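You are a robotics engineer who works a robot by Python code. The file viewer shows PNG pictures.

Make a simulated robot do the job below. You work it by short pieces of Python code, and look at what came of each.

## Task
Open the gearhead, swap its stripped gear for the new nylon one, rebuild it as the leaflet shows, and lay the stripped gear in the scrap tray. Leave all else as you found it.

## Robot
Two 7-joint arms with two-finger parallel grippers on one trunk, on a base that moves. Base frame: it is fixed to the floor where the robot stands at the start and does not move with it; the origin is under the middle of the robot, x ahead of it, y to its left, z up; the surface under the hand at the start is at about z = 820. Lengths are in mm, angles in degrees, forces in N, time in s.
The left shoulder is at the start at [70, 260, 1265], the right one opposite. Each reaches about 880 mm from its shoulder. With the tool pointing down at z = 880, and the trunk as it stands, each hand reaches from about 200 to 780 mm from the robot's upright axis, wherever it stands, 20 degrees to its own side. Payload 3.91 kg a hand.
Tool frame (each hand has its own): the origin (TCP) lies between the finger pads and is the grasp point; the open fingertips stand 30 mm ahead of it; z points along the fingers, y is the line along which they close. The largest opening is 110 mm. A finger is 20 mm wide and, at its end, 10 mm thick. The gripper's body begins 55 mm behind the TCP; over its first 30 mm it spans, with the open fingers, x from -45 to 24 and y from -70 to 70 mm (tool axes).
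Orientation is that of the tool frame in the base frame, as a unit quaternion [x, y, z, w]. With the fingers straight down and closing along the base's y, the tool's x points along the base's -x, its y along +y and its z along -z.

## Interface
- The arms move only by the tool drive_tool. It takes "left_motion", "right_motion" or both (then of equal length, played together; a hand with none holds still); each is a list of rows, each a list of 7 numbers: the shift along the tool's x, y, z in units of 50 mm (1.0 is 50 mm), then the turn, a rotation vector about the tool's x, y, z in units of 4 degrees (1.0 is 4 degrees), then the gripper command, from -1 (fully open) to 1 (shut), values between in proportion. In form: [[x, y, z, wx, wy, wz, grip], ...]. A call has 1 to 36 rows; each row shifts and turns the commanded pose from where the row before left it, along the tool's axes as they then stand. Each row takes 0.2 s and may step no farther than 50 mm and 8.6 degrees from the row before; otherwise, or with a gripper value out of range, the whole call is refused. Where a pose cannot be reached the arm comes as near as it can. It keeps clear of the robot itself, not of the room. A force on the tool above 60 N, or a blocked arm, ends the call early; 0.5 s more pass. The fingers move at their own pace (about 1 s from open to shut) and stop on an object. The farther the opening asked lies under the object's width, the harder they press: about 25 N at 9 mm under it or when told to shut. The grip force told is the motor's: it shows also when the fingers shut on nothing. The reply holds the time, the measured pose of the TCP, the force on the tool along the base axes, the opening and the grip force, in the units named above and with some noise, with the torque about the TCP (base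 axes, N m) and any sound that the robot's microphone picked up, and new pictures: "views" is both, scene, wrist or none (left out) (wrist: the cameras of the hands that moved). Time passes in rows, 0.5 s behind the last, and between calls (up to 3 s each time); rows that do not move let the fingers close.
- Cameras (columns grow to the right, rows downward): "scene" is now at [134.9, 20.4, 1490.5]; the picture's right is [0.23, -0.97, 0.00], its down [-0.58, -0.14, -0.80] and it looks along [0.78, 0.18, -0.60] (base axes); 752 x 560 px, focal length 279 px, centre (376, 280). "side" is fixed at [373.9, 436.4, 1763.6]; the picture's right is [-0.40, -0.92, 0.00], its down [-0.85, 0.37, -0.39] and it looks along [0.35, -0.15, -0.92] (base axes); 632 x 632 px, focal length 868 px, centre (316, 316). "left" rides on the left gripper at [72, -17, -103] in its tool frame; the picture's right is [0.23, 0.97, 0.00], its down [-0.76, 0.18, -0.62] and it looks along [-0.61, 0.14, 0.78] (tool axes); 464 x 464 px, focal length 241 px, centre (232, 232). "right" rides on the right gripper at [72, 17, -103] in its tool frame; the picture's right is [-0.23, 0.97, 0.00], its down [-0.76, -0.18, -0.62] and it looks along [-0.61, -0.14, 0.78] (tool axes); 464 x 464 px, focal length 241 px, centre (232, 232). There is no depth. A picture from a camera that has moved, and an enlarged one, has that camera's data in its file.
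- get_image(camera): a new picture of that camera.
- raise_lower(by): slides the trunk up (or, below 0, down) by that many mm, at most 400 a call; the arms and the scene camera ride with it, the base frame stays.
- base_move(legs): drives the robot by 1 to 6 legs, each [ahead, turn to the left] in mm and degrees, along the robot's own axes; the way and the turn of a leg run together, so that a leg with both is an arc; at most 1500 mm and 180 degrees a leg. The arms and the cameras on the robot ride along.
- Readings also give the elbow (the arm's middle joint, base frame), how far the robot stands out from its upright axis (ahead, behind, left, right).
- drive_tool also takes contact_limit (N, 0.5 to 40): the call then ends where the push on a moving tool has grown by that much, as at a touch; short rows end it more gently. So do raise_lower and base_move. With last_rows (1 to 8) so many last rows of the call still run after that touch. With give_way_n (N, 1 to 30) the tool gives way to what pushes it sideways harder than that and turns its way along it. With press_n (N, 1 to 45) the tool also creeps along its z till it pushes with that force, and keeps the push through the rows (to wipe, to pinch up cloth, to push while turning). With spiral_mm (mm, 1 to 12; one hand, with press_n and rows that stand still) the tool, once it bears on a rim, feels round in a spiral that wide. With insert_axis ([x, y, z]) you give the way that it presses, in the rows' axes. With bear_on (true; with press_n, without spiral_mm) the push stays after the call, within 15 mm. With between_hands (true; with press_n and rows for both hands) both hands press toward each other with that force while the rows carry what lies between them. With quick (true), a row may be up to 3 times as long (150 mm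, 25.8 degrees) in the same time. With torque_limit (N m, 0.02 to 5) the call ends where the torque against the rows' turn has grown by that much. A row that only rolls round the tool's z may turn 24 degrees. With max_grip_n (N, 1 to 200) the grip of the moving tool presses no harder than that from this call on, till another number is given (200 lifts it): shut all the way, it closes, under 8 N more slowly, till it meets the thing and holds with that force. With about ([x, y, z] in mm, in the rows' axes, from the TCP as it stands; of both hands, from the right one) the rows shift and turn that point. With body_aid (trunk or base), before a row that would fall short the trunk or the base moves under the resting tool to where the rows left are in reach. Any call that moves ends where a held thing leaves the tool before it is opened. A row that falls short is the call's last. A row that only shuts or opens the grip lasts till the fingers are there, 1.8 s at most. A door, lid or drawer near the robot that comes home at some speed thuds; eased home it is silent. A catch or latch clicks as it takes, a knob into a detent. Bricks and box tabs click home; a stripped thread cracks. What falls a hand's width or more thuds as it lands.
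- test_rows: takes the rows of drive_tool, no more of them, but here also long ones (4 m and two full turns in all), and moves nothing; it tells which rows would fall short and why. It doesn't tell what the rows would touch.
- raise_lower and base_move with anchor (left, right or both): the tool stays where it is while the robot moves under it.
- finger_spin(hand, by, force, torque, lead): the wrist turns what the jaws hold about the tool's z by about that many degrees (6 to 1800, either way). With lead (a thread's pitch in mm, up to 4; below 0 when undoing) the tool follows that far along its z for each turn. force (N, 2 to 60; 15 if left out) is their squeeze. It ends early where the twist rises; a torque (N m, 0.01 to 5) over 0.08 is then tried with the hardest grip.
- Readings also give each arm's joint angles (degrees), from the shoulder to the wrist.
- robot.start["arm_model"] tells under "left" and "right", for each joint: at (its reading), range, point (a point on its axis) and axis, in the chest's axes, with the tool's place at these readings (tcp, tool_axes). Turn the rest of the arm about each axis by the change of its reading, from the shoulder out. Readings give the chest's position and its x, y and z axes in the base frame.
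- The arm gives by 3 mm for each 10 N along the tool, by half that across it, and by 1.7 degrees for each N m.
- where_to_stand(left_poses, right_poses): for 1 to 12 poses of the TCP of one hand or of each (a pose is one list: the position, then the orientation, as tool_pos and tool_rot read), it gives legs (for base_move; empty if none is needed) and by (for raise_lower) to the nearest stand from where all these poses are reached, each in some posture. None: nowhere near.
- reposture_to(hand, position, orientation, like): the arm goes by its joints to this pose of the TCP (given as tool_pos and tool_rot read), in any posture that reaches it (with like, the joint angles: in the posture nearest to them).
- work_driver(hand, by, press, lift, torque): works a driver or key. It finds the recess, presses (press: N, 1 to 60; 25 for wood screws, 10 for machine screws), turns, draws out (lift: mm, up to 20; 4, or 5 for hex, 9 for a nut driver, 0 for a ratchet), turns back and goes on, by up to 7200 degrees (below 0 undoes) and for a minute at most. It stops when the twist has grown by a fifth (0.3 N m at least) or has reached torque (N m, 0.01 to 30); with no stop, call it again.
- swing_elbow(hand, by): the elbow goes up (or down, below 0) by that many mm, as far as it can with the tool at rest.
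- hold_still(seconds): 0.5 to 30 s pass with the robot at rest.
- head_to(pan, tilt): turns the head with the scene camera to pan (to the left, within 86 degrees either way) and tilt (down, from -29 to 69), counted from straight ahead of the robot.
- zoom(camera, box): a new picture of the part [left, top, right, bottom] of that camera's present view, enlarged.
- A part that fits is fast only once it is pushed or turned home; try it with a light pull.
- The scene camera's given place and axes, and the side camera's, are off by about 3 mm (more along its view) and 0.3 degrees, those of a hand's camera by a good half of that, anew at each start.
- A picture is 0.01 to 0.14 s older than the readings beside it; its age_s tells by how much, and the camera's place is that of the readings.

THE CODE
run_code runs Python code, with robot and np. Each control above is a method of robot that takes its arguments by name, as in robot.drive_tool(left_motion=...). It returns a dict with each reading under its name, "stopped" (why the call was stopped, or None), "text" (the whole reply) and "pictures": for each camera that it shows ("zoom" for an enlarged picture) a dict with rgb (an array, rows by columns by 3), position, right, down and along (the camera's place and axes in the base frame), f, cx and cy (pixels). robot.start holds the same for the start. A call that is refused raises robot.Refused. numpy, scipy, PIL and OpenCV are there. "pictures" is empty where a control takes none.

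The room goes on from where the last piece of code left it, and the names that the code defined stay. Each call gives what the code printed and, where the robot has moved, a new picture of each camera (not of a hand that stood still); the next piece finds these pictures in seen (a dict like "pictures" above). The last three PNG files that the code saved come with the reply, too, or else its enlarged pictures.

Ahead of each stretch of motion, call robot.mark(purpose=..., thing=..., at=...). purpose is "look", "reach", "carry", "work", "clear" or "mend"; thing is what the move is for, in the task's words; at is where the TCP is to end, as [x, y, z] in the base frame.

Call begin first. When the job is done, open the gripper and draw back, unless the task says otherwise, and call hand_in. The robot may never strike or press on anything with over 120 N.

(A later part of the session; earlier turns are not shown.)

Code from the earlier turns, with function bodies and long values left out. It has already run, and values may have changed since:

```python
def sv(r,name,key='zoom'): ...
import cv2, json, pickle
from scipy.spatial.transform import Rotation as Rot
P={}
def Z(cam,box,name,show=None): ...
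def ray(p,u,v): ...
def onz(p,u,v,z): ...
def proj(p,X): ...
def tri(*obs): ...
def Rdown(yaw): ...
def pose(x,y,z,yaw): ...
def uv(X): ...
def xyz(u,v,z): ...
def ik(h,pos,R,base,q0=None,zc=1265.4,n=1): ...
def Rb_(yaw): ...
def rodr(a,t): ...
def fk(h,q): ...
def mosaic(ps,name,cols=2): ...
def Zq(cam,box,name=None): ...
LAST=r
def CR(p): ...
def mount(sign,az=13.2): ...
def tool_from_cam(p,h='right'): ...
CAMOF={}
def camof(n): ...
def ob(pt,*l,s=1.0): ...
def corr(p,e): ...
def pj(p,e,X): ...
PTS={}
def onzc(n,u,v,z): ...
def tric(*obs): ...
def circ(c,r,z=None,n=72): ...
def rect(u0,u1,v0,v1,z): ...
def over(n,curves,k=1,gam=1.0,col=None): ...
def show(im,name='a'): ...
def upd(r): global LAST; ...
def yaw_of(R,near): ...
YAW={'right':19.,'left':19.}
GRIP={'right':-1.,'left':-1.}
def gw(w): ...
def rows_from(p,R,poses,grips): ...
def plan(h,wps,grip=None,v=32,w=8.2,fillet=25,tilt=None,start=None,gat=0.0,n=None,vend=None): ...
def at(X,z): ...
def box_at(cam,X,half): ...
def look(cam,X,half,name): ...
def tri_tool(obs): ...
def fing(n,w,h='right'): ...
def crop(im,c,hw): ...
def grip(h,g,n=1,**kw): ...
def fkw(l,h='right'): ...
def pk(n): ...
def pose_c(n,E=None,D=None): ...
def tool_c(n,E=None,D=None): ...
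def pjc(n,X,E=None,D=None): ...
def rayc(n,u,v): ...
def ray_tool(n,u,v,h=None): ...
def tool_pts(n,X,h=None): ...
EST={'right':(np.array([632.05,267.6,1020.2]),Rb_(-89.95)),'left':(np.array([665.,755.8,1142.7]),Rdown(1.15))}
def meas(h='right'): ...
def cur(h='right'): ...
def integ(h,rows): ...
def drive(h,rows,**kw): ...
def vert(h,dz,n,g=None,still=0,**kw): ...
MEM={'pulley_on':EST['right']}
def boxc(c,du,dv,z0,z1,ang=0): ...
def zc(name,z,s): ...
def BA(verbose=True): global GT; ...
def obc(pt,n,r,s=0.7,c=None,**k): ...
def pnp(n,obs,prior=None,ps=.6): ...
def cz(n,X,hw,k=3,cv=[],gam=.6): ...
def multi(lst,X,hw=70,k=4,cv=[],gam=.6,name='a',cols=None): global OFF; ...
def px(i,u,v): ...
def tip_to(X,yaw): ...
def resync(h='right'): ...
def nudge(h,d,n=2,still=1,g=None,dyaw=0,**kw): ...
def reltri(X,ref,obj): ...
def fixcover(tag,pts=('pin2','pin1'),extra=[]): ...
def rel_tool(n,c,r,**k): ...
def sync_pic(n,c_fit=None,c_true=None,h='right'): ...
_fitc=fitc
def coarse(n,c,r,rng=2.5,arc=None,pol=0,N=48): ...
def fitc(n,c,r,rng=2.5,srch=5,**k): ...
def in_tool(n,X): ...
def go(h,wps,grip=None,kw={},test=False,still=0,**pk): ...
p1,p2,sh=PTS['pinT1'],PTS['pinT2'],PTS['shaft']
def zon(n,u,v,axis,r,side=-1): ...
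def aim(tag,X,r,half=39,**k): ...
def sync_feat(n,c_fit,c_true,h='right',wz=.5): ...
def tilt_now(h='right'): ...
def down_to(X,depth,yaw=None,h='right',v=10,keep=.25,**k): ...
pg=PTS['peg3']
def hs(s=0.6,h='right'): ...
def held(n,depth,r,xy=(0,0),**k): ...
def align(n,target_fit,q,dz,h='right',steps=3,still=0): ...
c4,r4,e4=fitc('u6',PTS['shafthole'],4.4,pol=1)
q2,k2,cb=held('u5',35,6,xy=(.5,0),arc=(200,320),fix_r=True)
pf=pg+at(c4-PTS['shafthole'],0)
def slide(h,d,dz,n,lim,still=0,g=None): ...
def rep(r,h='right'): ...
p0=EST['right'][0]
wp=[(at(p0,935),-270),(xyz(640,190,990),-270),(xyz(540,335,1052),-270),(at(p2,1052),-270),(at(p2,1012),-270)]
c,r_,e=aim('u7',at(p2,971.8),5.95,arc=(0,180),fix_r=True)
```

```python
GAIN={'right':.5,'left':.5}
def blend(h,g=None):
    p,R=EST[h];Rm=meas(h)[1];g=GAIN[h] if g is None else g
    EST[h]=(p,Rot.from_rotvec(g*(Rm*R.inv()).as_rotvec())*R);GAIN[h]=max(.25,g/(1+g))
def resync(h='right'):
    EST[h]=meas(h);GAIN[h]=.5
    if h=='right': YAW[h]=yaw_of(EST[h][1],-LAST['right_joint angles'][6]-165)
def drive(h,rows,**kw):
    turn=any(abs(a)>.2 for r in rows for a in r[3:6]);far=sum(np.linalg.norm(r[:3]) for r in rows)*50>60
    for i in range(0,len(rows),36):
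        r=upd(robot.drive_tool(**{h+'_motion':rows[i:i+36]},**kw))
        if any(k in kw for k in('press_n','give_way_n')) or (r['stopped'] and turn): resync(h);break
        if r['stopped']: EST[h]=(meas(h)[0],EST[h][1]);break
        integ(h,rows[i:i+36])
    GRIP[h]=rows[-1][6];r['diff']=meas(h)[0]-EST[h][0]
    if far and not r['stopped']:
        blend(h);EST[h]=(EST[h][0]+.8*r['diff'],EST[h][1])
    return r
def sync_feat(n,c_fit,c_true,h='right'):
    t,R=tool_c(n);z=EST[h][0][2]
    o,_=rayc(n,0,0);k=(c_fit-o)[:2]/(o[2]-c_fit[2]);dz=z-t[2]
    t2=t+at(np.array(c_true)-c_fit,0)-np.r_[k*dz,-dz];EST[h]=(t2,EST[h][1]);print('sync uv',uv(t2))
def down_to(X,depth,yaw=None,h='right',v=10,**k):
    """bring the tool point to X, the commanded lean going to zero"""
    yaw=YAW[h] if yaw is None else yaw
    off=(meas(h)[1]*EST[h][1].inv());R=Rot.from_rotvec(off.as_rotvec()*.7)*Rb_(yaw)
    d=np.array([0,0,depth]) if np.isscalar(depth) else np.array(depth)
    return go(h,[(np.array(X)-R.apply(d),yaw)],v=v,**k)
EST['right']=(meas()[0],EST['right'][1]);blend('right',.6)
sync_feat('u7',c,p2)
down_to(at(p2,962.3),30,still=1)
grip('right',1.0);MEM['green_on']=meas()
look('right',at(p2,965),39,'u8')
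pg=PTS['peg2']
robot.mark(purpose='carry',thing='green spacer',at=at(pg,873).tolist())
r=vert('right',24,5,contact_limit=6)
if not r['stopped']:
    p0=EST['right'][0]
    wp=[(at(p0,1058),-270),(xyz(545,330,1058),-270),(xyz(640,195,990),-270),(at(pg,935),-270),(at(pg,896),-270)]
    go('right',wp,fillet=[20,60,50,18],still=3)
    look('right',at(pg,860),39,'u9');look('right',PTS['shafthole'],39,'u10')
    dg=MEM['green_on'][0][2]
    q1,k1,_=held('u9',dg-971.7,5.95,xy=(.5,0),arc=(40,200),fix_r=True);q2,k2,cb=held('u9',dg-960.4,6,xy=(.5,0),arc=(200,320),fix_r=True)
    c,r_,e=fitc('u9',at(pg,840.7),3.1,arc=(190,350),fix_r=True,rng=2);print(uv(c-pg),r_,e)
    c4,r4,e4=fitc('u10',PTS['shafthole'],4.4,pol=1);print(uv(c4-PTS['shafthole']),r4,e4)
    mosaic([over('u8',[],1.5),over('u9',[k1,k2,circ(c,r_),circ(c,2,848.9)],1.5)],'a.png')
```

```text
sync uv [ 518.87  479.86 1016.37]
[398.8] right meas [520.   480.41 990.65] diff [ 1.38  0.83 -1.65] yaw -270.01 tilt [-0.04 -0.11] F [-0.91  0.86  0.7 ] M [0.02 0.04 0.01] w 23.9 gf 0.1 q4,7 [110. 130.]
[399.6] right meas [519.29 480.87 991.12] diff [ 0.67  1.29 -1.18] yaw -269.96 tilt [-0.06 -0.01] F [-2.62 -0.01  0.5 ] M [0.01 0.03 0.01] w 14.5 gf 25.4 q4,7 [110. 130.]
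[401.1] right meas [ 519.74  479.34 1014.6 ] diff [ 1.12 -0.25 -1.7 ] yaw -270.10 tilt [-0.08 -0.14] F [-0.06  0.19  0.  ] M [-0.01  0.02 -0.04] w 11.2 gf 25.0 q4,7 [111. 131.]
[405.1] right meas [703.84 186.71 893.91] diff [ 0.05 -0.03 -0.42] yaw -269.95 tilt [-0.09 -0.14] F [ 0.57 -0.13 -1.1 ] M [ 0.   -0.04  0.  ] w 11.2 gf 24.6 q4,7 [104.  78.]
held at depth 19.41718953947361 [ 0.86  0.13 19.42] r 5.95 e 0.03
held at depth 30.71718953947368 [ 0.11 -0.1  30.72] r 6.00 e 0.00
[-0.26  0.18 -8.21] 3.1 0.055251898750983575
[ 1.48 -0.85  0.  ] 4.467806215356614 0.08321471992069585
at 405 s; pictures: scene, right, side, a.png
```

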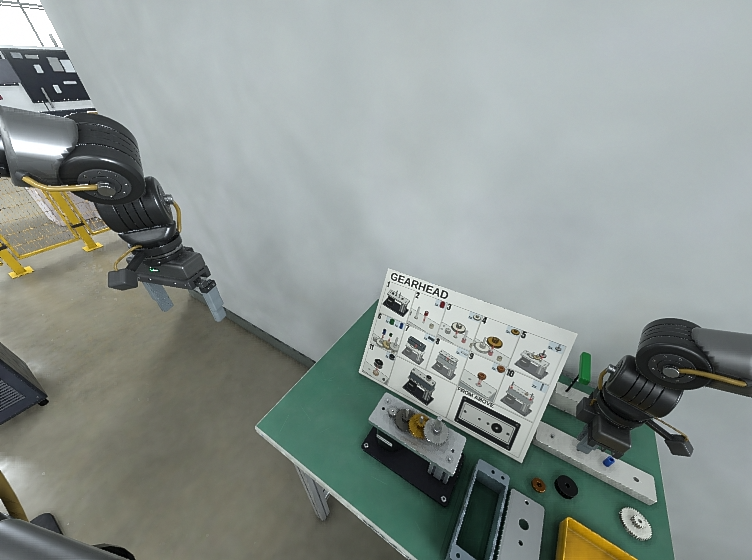

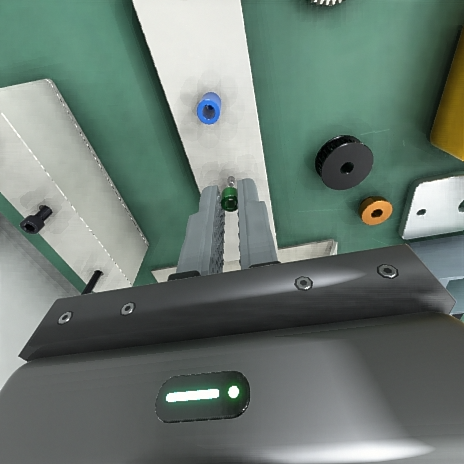

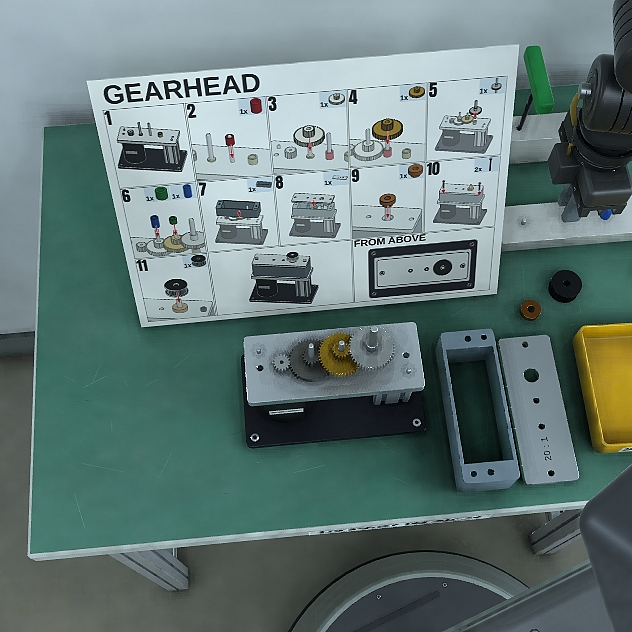

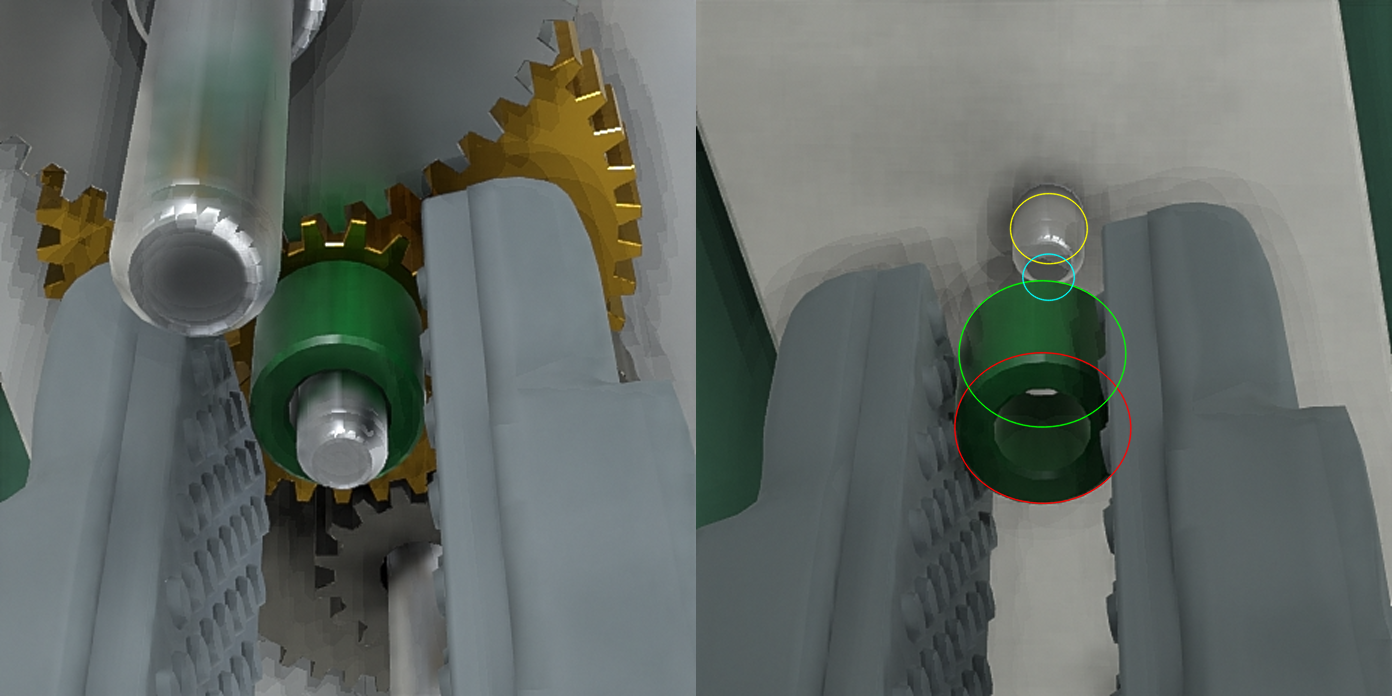

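```python
c,r_,e=_fitc('u9',at(pg,840.7)+xyz(-.26,-.4,0),3.0,srch=4,arc=(200,340),fix_r=True);print(uv(c-pg),r_,e)
q1,k1,_=held('u9',20.0,5.95,xy=(.5,0),arc=(40,200),fix_r=True);q2,k2,cb=held('u9',30.6,6,xy=(.5,0),arc=(200,320),fix_r=True)
look('right',at(PTS['peg3'],860),39,'u11');cb_,rb,eb=fitc('u11',at(PTS['peg3'],862.6),5.95,arc=(20,200),fix_r=True);print('blue',uv(cb_-PTS['peg3']))
im1=cz('u9',at(pg,846),60,6,[circ(c,3),circ(c,1.8,848.9),k2])[0];im2=cz('u9',at(pg,846),60,6,[])[0];mosaic([im1,im2],'a.png')
```

```text
[-0.35 -0.67 -8.21] 3.0 0.04004553751918705
held at depth 20.0 [ 0.48  0.03 20.  ] r 5.95 e 0.03
held at depth 30.6 [ 0.17 -0.09 30.6 ] r 6.00 e 0.00
blue [-0.03 -1.26 13.69]
at 405 s; pictures: a.png
```

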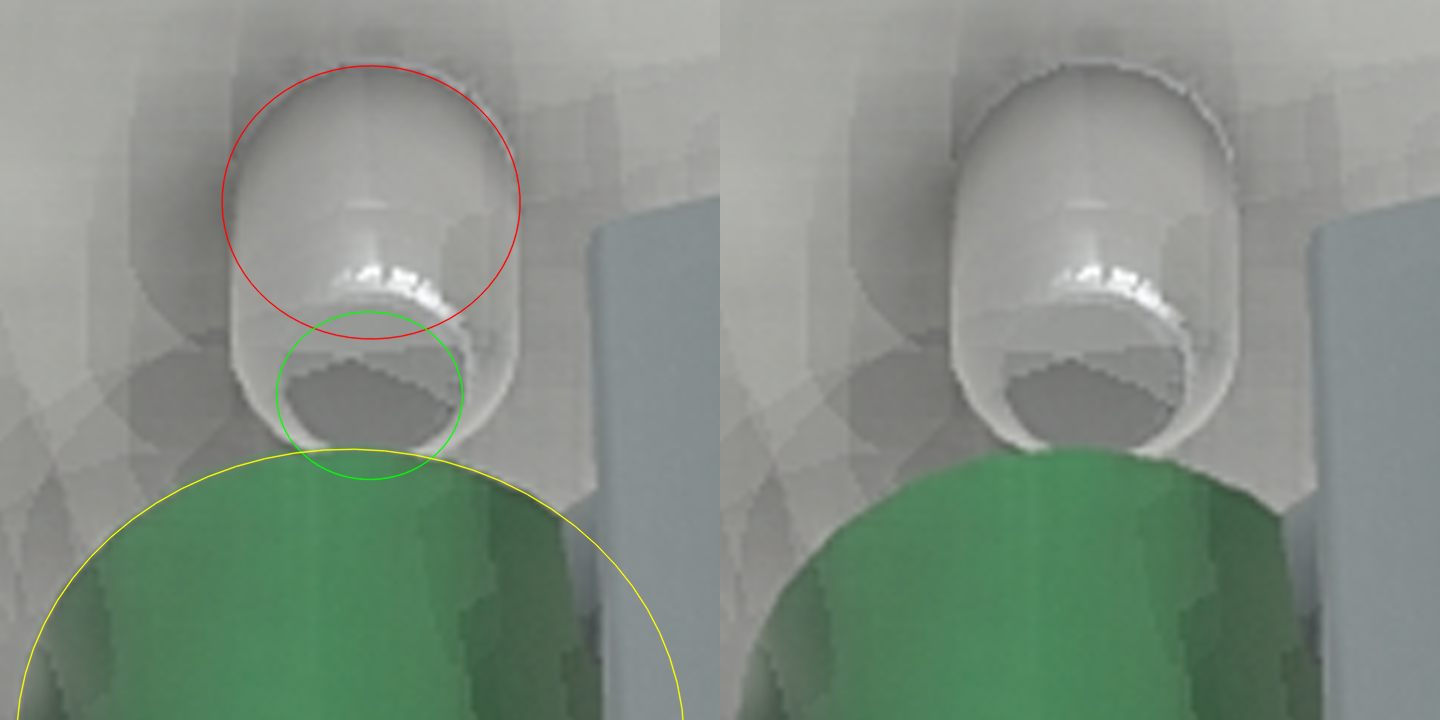

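```python
QG=[.3,0,31]
pf=pg+xyz(-.4,-.85,0);rel=pf-cb_
align('u9',pf,QG,-11,still=2)
look('right',at(PTS['peg3'],860),39,'u12');cb2,rb,eb=fitc('u12',at(PTS['peg3'],862.6),5.95,arc=(20,200),fix_r=True)
d=cb2+rel-tool_pts('u12',QG)[0];print('left over',uv(d))
if np.linalg.norm(d[:2])<1.5: slide('right',d,-13,9,6)
look('right',at(pg,848),39,'u13');show(over('u13',[],1))
```

```text
align uv [ -0.07   0.79 -11.  ]
[406.2] right meas [704.1  188.19 883.33] diff [ 0.38  0.65 -0.  ] yaw -270.00 tilt [-0.06 -0.11] F [ 0.44 -0.7  -0.4 ] M [-0.   -0.02  0.01] w 11.2 gf 24.9 q4,7 [103.  77.]
left over [ 0.01 -0.19 -3.54]
[408.2] right meas [703.69 186.71 872.06] diff [-0.04 -0.63  1.73] yaw -270.00 tilt [-0.08 -0.11] F [ 0.16 -0.16  4.9 ] M [-0.01  0.07  0.02] w 11.2 gf 24.9 q4,7 [102.  76.]
at 408 s; pictures: scene, right, side, a.png
```

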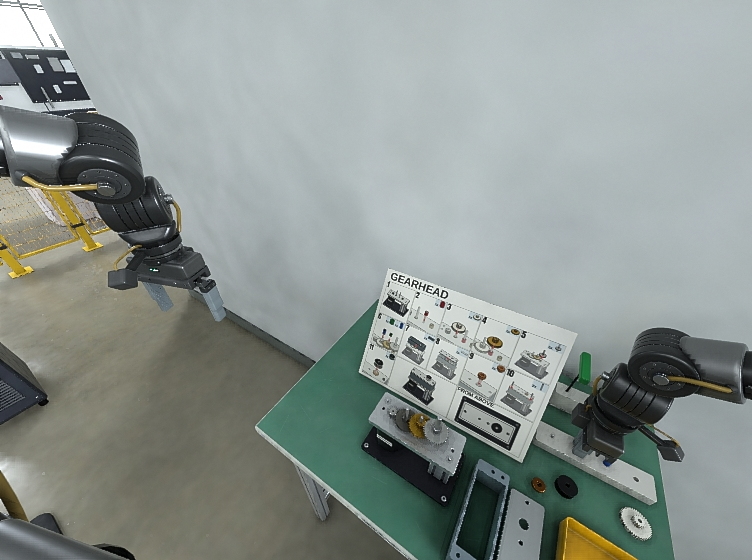

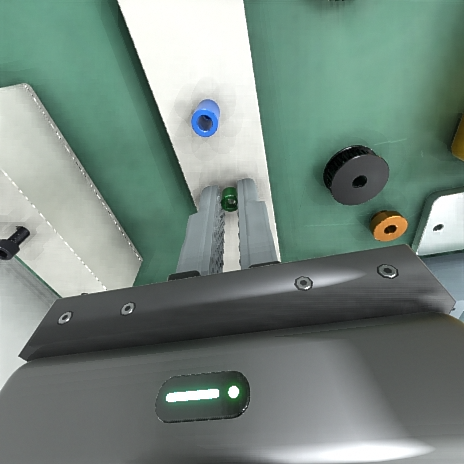

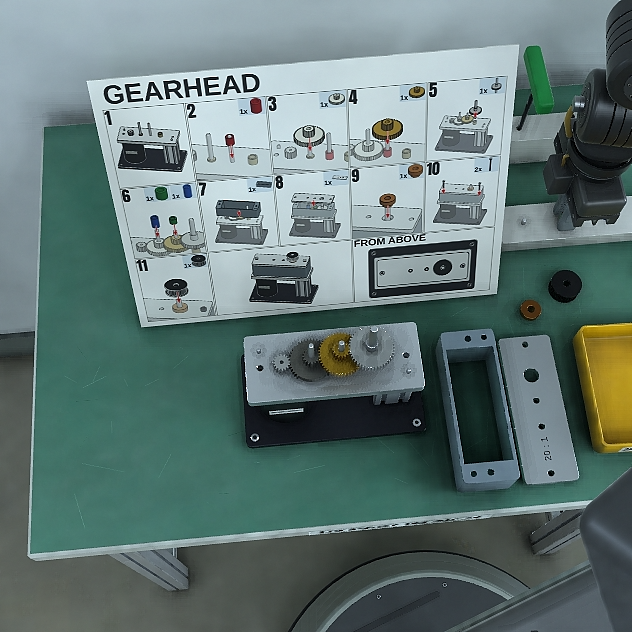

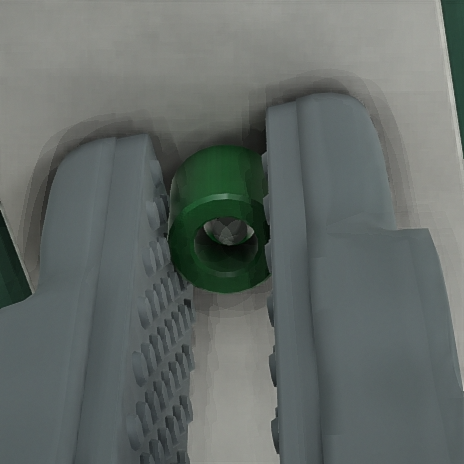

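```python
def release(w,up=0,h='right'):
    R=EST[h][1];rows=([[*map(float,R.inv().apply([0,0,up])/50),0,0,0,GRIP[h]]] if up else [])+[[0,0,0,0,0,0,gw(w)]]
    r=drive(h,rows);rep(r,h)
MEM['green_park']=meas()
look('side',at(p2,950),52,'ph0')
robot.mark(purpose='clear',thing='green spacer',at=at(pg,915).tolist())
release(24,1.5)
p0=EST['right'][0]
robot.mark(purpose='reach',thing='output gear',at=at(sh,1007).tolist())
wp=[(at(p0,935),-270),(xyz(640,200,990),-270),(xyz(540,335,1062),-270),(at(sh,1062),-270),(at(sh,1028),-270)]
go('right',wp,fillet=[20,50,50,16],still=3)
c,r_,e=aim('v1',at(sh,1005.2),4,arc=(0,180),fix_r=True)
look('right',PTS['thrR'],39,'v2');c2,r2,e2=fitc('v2',PTS['thrR'],3.3,pol=1);print(uv(c2-PTS['thrR']),r2,e2)
mosaic([over('v1',[circ(c,r_),at(c,1007.2)],1.2),over('v2',[circ(c2,r2)],1.2)],'a.png')
```

```text
[409.1] right meas [704.48 188.16 872.58] diff [0.74 0.82 0.75] yaw -269.93 tilt [-0.09 -0.08] F [-0.   -0.32  0.  ] M [ 0.   -0.01  0.05] w 23.4 gf 0.1 q4,7 [102.  77.]
[413.2] right meas [ 518.83  450.7  1028.88] diff [0.03 0.26 0.18] yaw -269.99 tilt [-0.06 -0.12] F [ 0.34 -0.73  0.2 ] M [ 0.01 -0.01 -0.01] w 24.1 gf 0.1 q4,7 [118. 133.]
v1 fit-model uv [0.78 0.36 0.  ] r 4.00 e 0.03 in tool [ 0.28 -0.44 23.87]
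[ 0.6  -0.42  0.  ] 3.153106494024041 0.001125888247351492
at 413 s; pictures: scene, right, side, a.png
```

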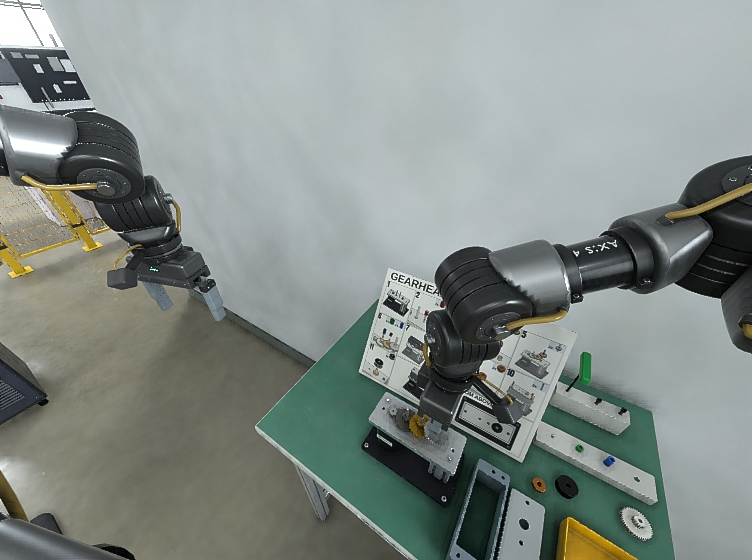

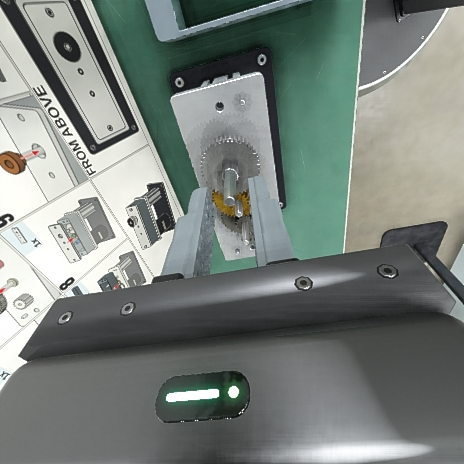

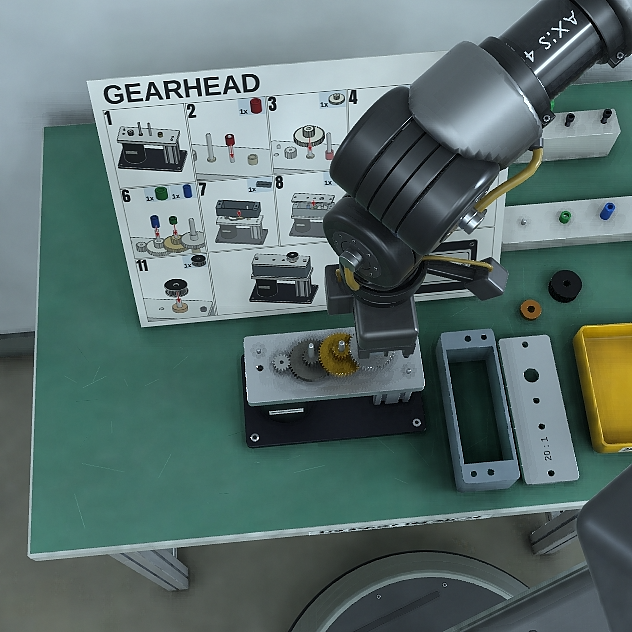

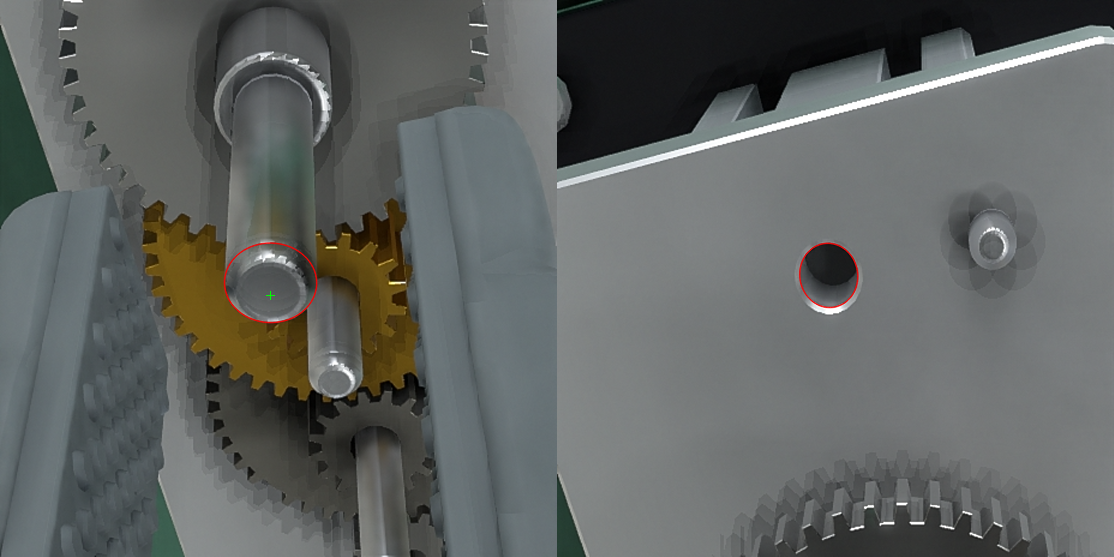

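```python
sync_feat('v1',c+xyz(0,-.2,0),sh)
down_to(at(sh,977)+xyz(-.4,0,0),30,still=1)
grip('right',1.0);MEM['out_on']=meas()
look('right',at(sh,975),70,'v3')
hh=PTS['shafthole']
robot.mark(purpose='carry',thing='output gear',at=at(hh,902).tolist())
r=vert('right',42,10,contact_limit=6)
look('scene',at(sh,965),62,'v4');look('side',at(sh,950),52,'v5')
mosaic([over('v3',[],1),cv2.resize(P['v5']['rgb'],(464,464))],'a.png');show(over('v4',[],1.5,.8),'b')
```

```text
sync uv [ 518.23  450.12 1028.71]
[414.6] right meas [ 519.81  449.34 1006.68] diff [ 1.58 -0.08 -0.32] yaw -269.91 tilt [-0.09 -0.16] F [-0.22  0.03 -0.1 ] M [0.   0.   0.02] w 24.1 gf 0.0 q4,7 [117. 133.]
[415.1] right meas [ 519.61  449.59 1006.56] diff [ 1.38  0.17 -0.44] yaw -269.91 tilt [-0.12 -0.09] F [0.1  0.35 1.  ] M [0.03 0.07 0.03] w 7.8 gf 25.6 q4,7 [117. 133.]
[417.6] right meas [ 519.87  448.25 1048.65] diff [ 1.64 -1.16 -0.35] yaw -270.00 tilt [-0.08 -0.09] F [ 0.53 -0.35 -1.  ] M [ 0.01  0.03 -0.02] w 7.7 gf 25.3 q4,7 [118. 133.]
at 418 s; pictures: scene, right, side, a.png, b.png
```

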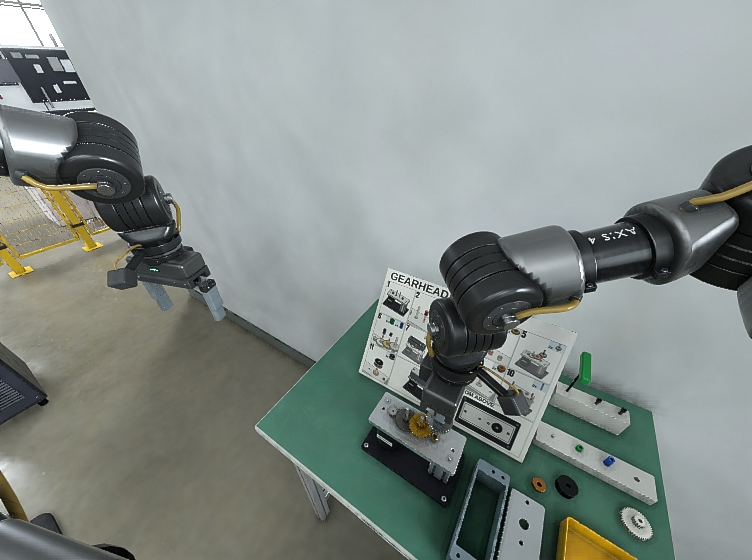

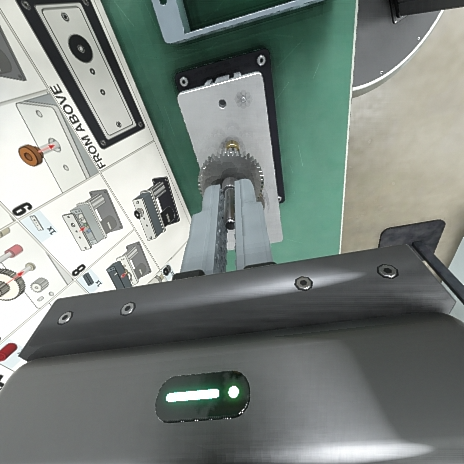

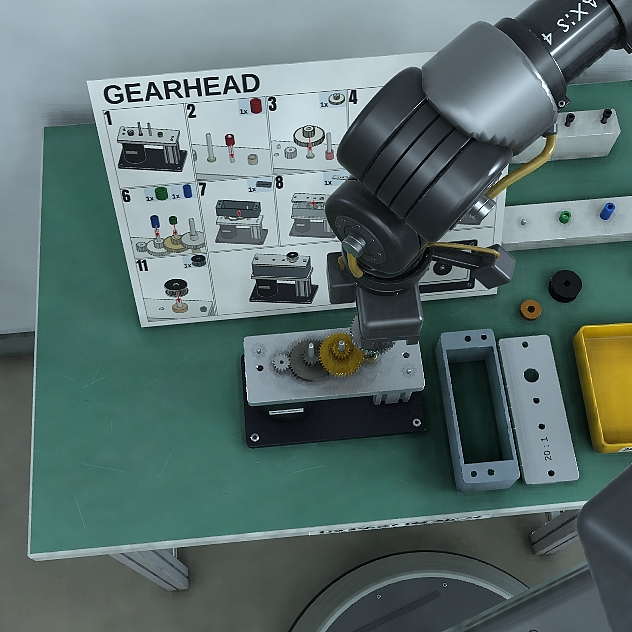

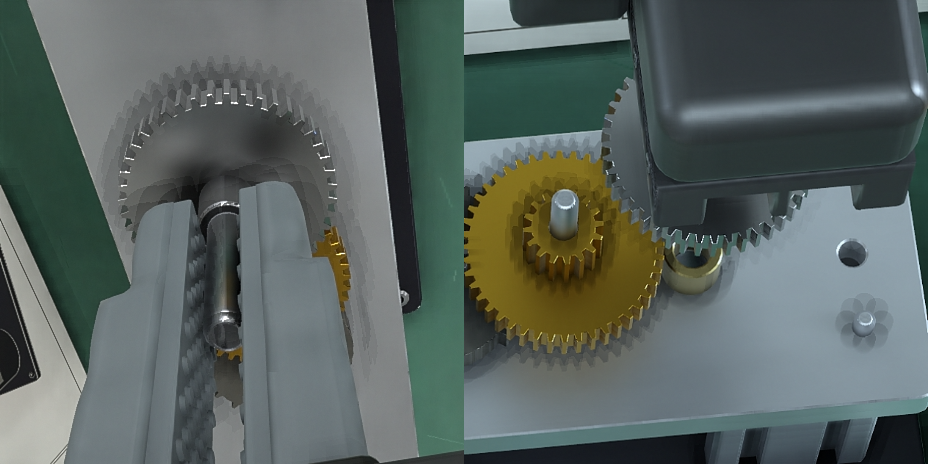

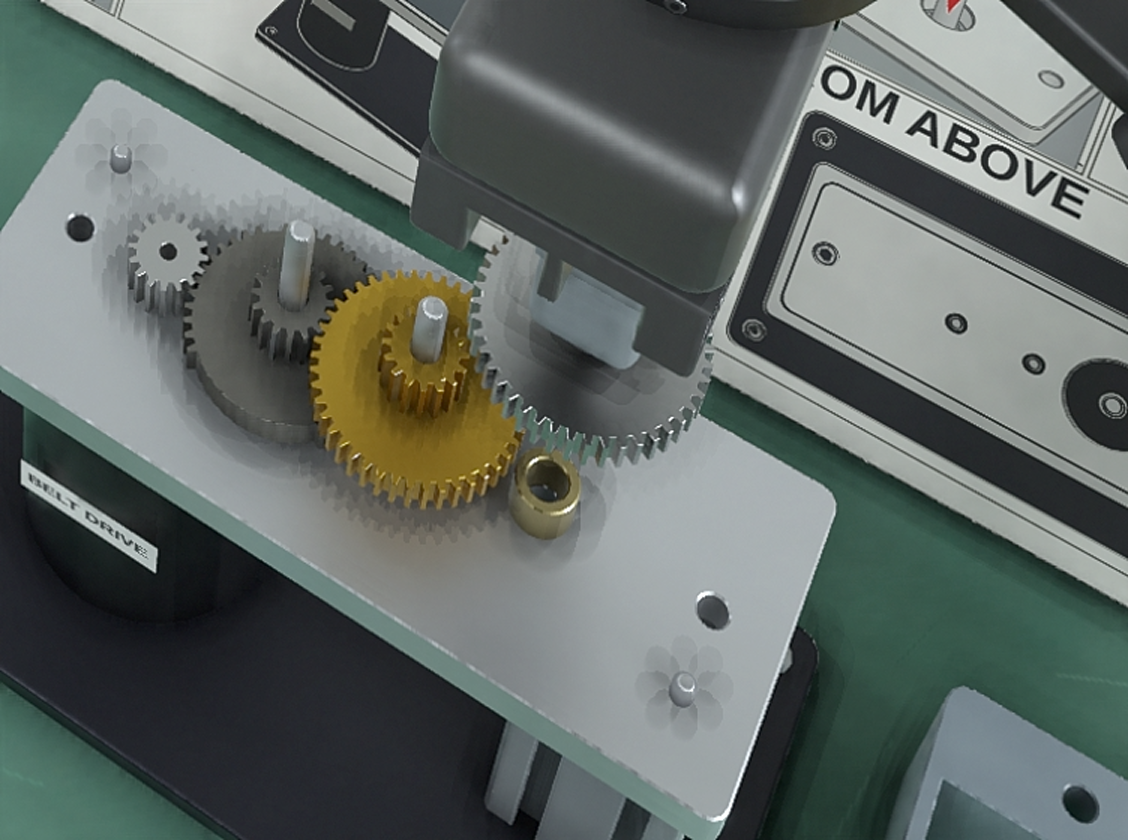

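```python
p0=EST['right'][0]
wp=[(at(p0,1075),-270),(xyz(550,320,1075),-270),(xyz(650,140,1010),-270),(at(hh,975),-270),(at(hh,945),-270)]
go('right',wp,fillet=[13,60,50,15],still=3)
look('right',tool_from_cam(robot.get_image(camera='right')['pictures']['right'])[0]-[0,0,18],45,'v6');look('right',at(hh,850),45,'v7')
do=MEM['out_on'][0][2]
q1,k1,_=held('v6',do-1005.2,4,arc=(20,200),fix_r=True);q2,k2,_=held('v6',do-970.3,6,arc=(200,330),fix_r=True)
look('right',PTS['newgear'],39,'v8')
mosaic([over('v6',[k1,k2]),over('v7',[circ(hh,4.4)]),over('v8',[PTS['newgear']])],'a.png',3)
```

```text
[421.7] right meas [702.12  84.63 944.34] diff [-0.29 -0.37 -0.13] yaw -269.89 tilt [-0.09 -0.09] F [ 0.01  0.95 -1.7 ] M [-0.01  0.02 -0.02] w 7.7 gf 25.0 q4,7 [109.  67.]
held at depth 1.3557714901647842 [-1.14 -0.15  1.35] r 4.00 e 0.04
held at depth 36.255771490164875 [-2.29 -0.2  36.25] r 6.00 e 0.04
at 422 s; pictures: scene, right, side, a.png
```

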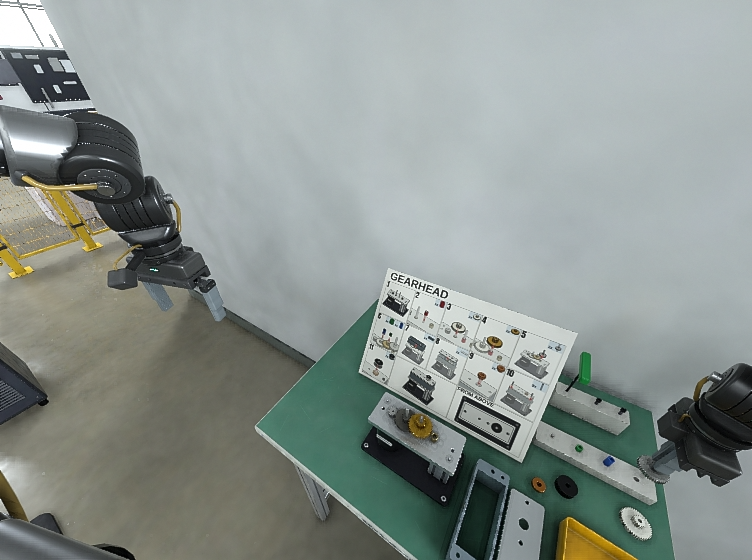

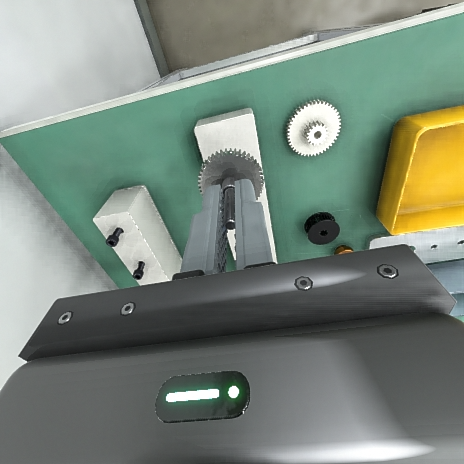

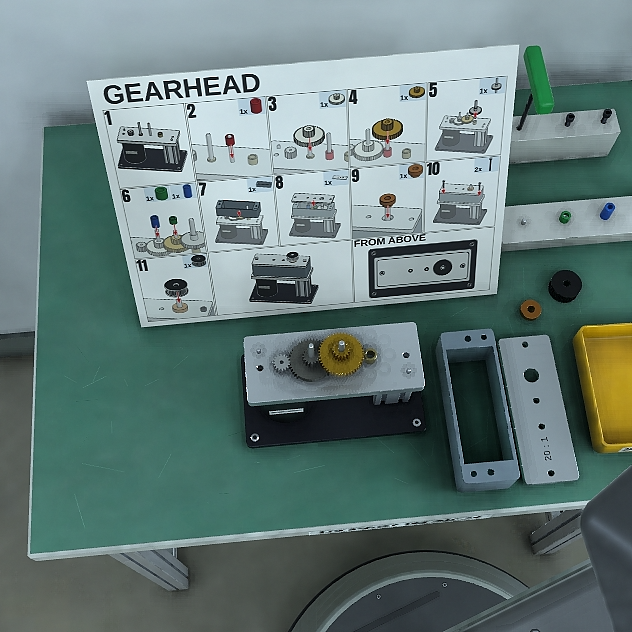

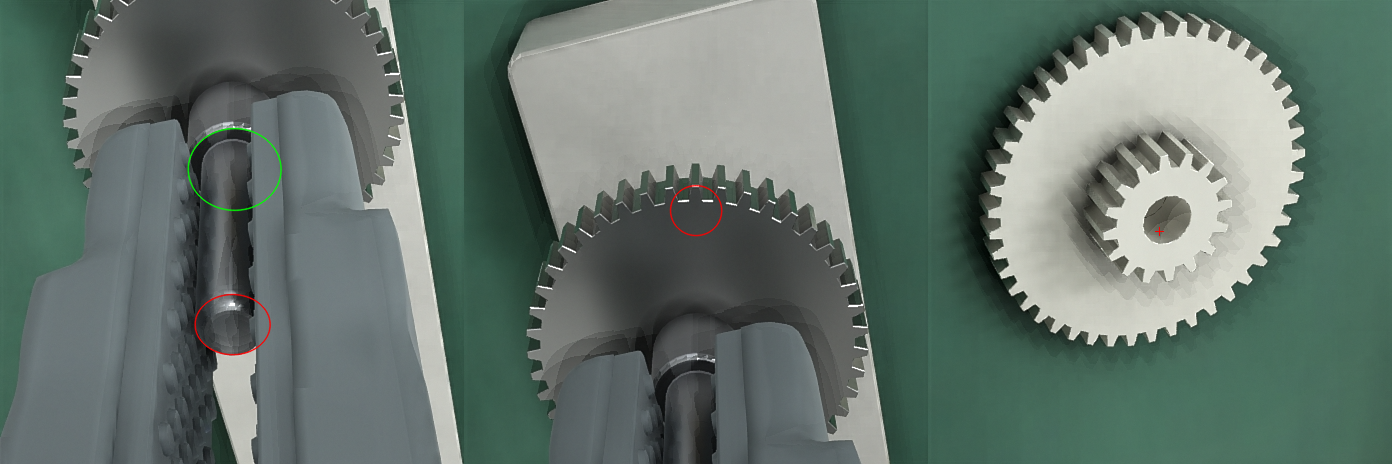

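```python
look('scene',at(hh,860),62,'v9');look('right',PTS['hole2'],39,'v10')
ng=PTS['newgear'];c,r_,e=fitc('v8',ng,3.3,pol=1);print(uv(c-ng),r_,e)
ax=tool_pts('v6',[[-1.25,0,d] for d in(55,79)])+at(ng-c,0)
print('axis',uv(ax[1]-hh))
im=cz('v9',at(hh,862),130,4,[circ(hh,4.5),circ(ax[1],4),circ(ax[0],23.5),ax])[0];show(im)
```

```text
[-1.03 -1.44  0.  ] 3.2756538201165117 0.028032897920089672
axis [ 0.12 -0.47 24.59]
at 422 s; pictures: a.png
```

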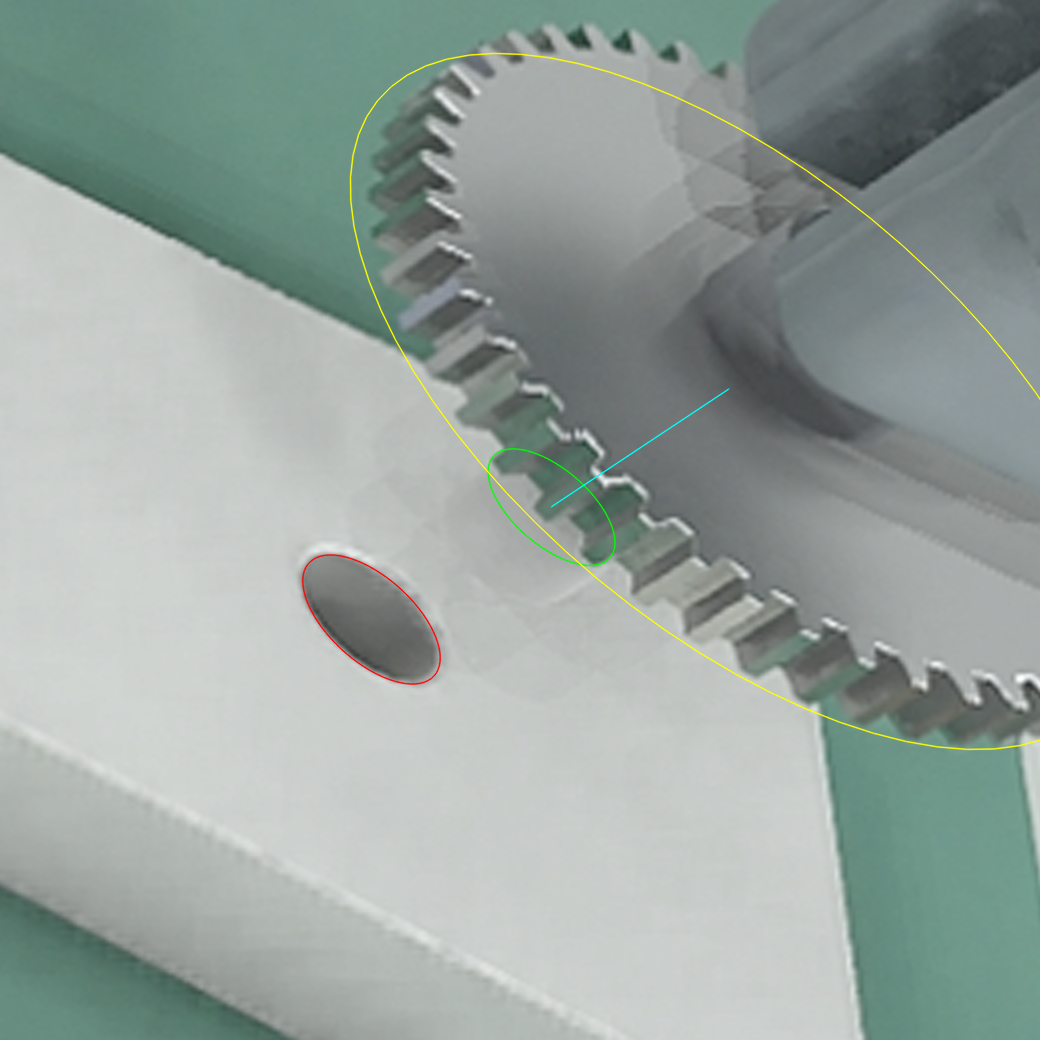

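```python
QO=[-1.25,0,74]
align('v8',hh+at(c-ng,0),QO,-24,steps=4,still=2)
look('right',ng,39,'v11');c,r_,e=fitc('v11',ng,3.3,pol=1);d=hh+at(c-ng,0)-tool_pts('v11',QO)[0];print('left over',uv(d),r_,e)
if np.linalg.norm(d[:2])<1.5: slide('right',d,-30,12,5)
look('scene',at(hh,850),62,'v12');show(cz('v12',at(hh,855),150,3,[circ(hh,4.5)])[0])
```

```text
align uv [ -0.12   0.47 -24.  ]
[423.0] right meas [704.69  86.3  919.93] diff [ 2.4   0.83 -0.54] yaw -269.94 tilt [-0.05  0.09] F [-0.69  0.51 -0.6 ] M [0.01 0.06 0.04] w 7.7 gf 25.1 q4,7 [107.  66.]
left over [-1.03 -0.9  -6.38] 3.2958359369386785 0.02838247571880359
[425.0] right meas [703.6   85.1  907.84] diff [0. 0. 0.] yaw -269.98 tilt [0.2  0.01] F [ 0.5  -0.57  0.2 ] M [ 0.03 -0.01 -0.03] w 7.7 gf 24.9 q4,7 [106.  65.]
   >> stopped in row 7 (right hand): the force on the tool changed by as much as was asked; the  []
at 425 s; pictures: scene, right, side, a.png
```

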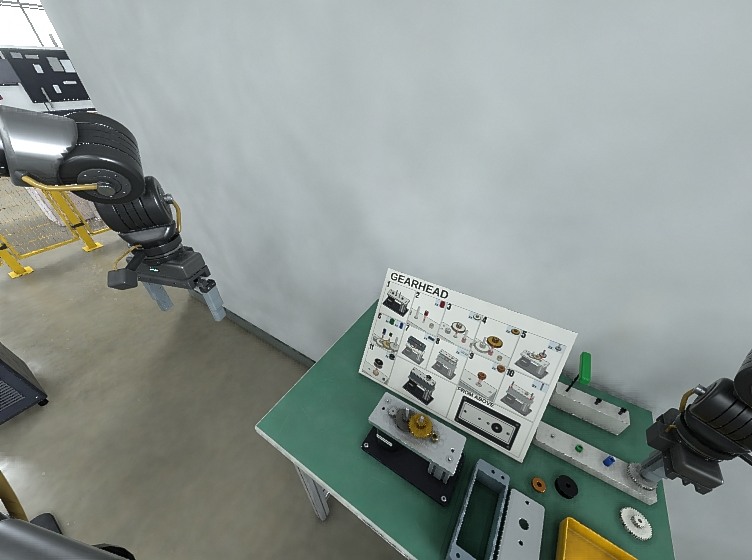

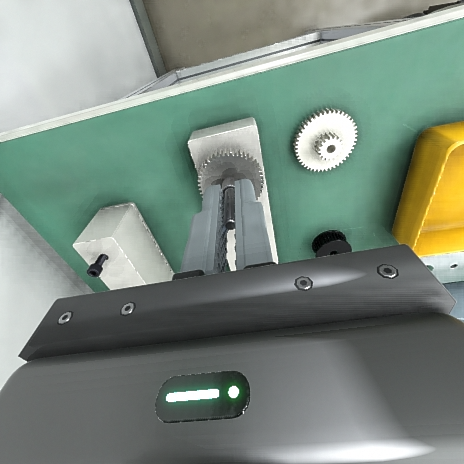

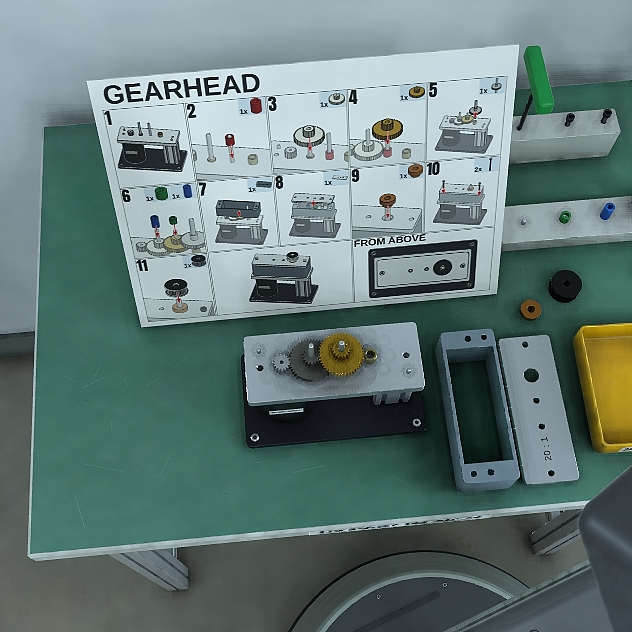

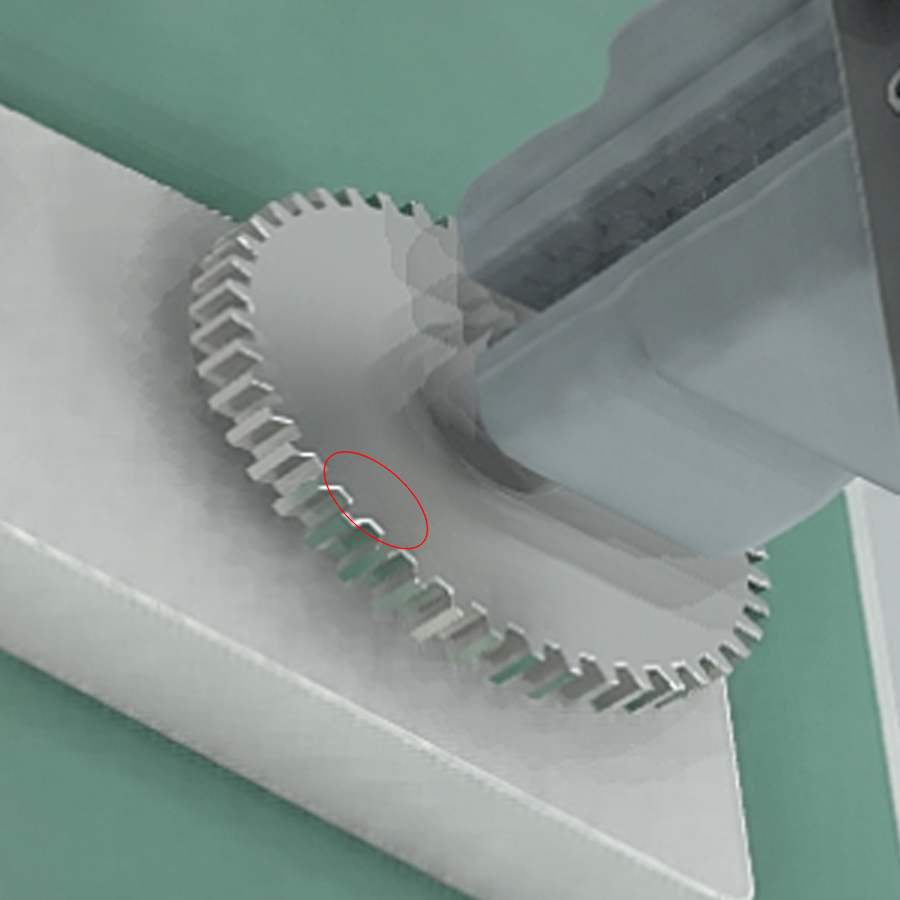

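```python
def stretch(im,lo,hi): return np.clip((im.astype(float)-lo)/(hi-lo)*255,0,255).astype(np.uint8)
X=at(hh,858)
base=cz('v9',X,70,6,[],gam=1)[0];lo,hi=np.percentile(base[450:750,200:500],[8,99.5]);print(lo,hi)
ax=tool_pts('v6',[[-1.25,0,d] for d in(79,85)])+xyz(1.03,1.44,0)
P['tmp']=dict(P['v9']);P['tmp']['rgb']=stretch(cv2.GaussianBlur(P['v9']['rgb'],(0,0),.8),135,195);CAMOF['tmp']='scene'
mosaic([cz('tmp',X,70,5,[],gam=1)[0],cz('tmp',X,70,5,[circ(ax[0],4),circ(ax[1],4)],gam=1)[0]],'a.png')
show(cv2.resize(P['L5']['rgb'][60:190,460:580],None,fx=5,fy=5,interpolation=cv2.INTER_CUBIC),'b')
```

```text
58.0 182.0
at 425 s; pictures: a.png, b.png
```

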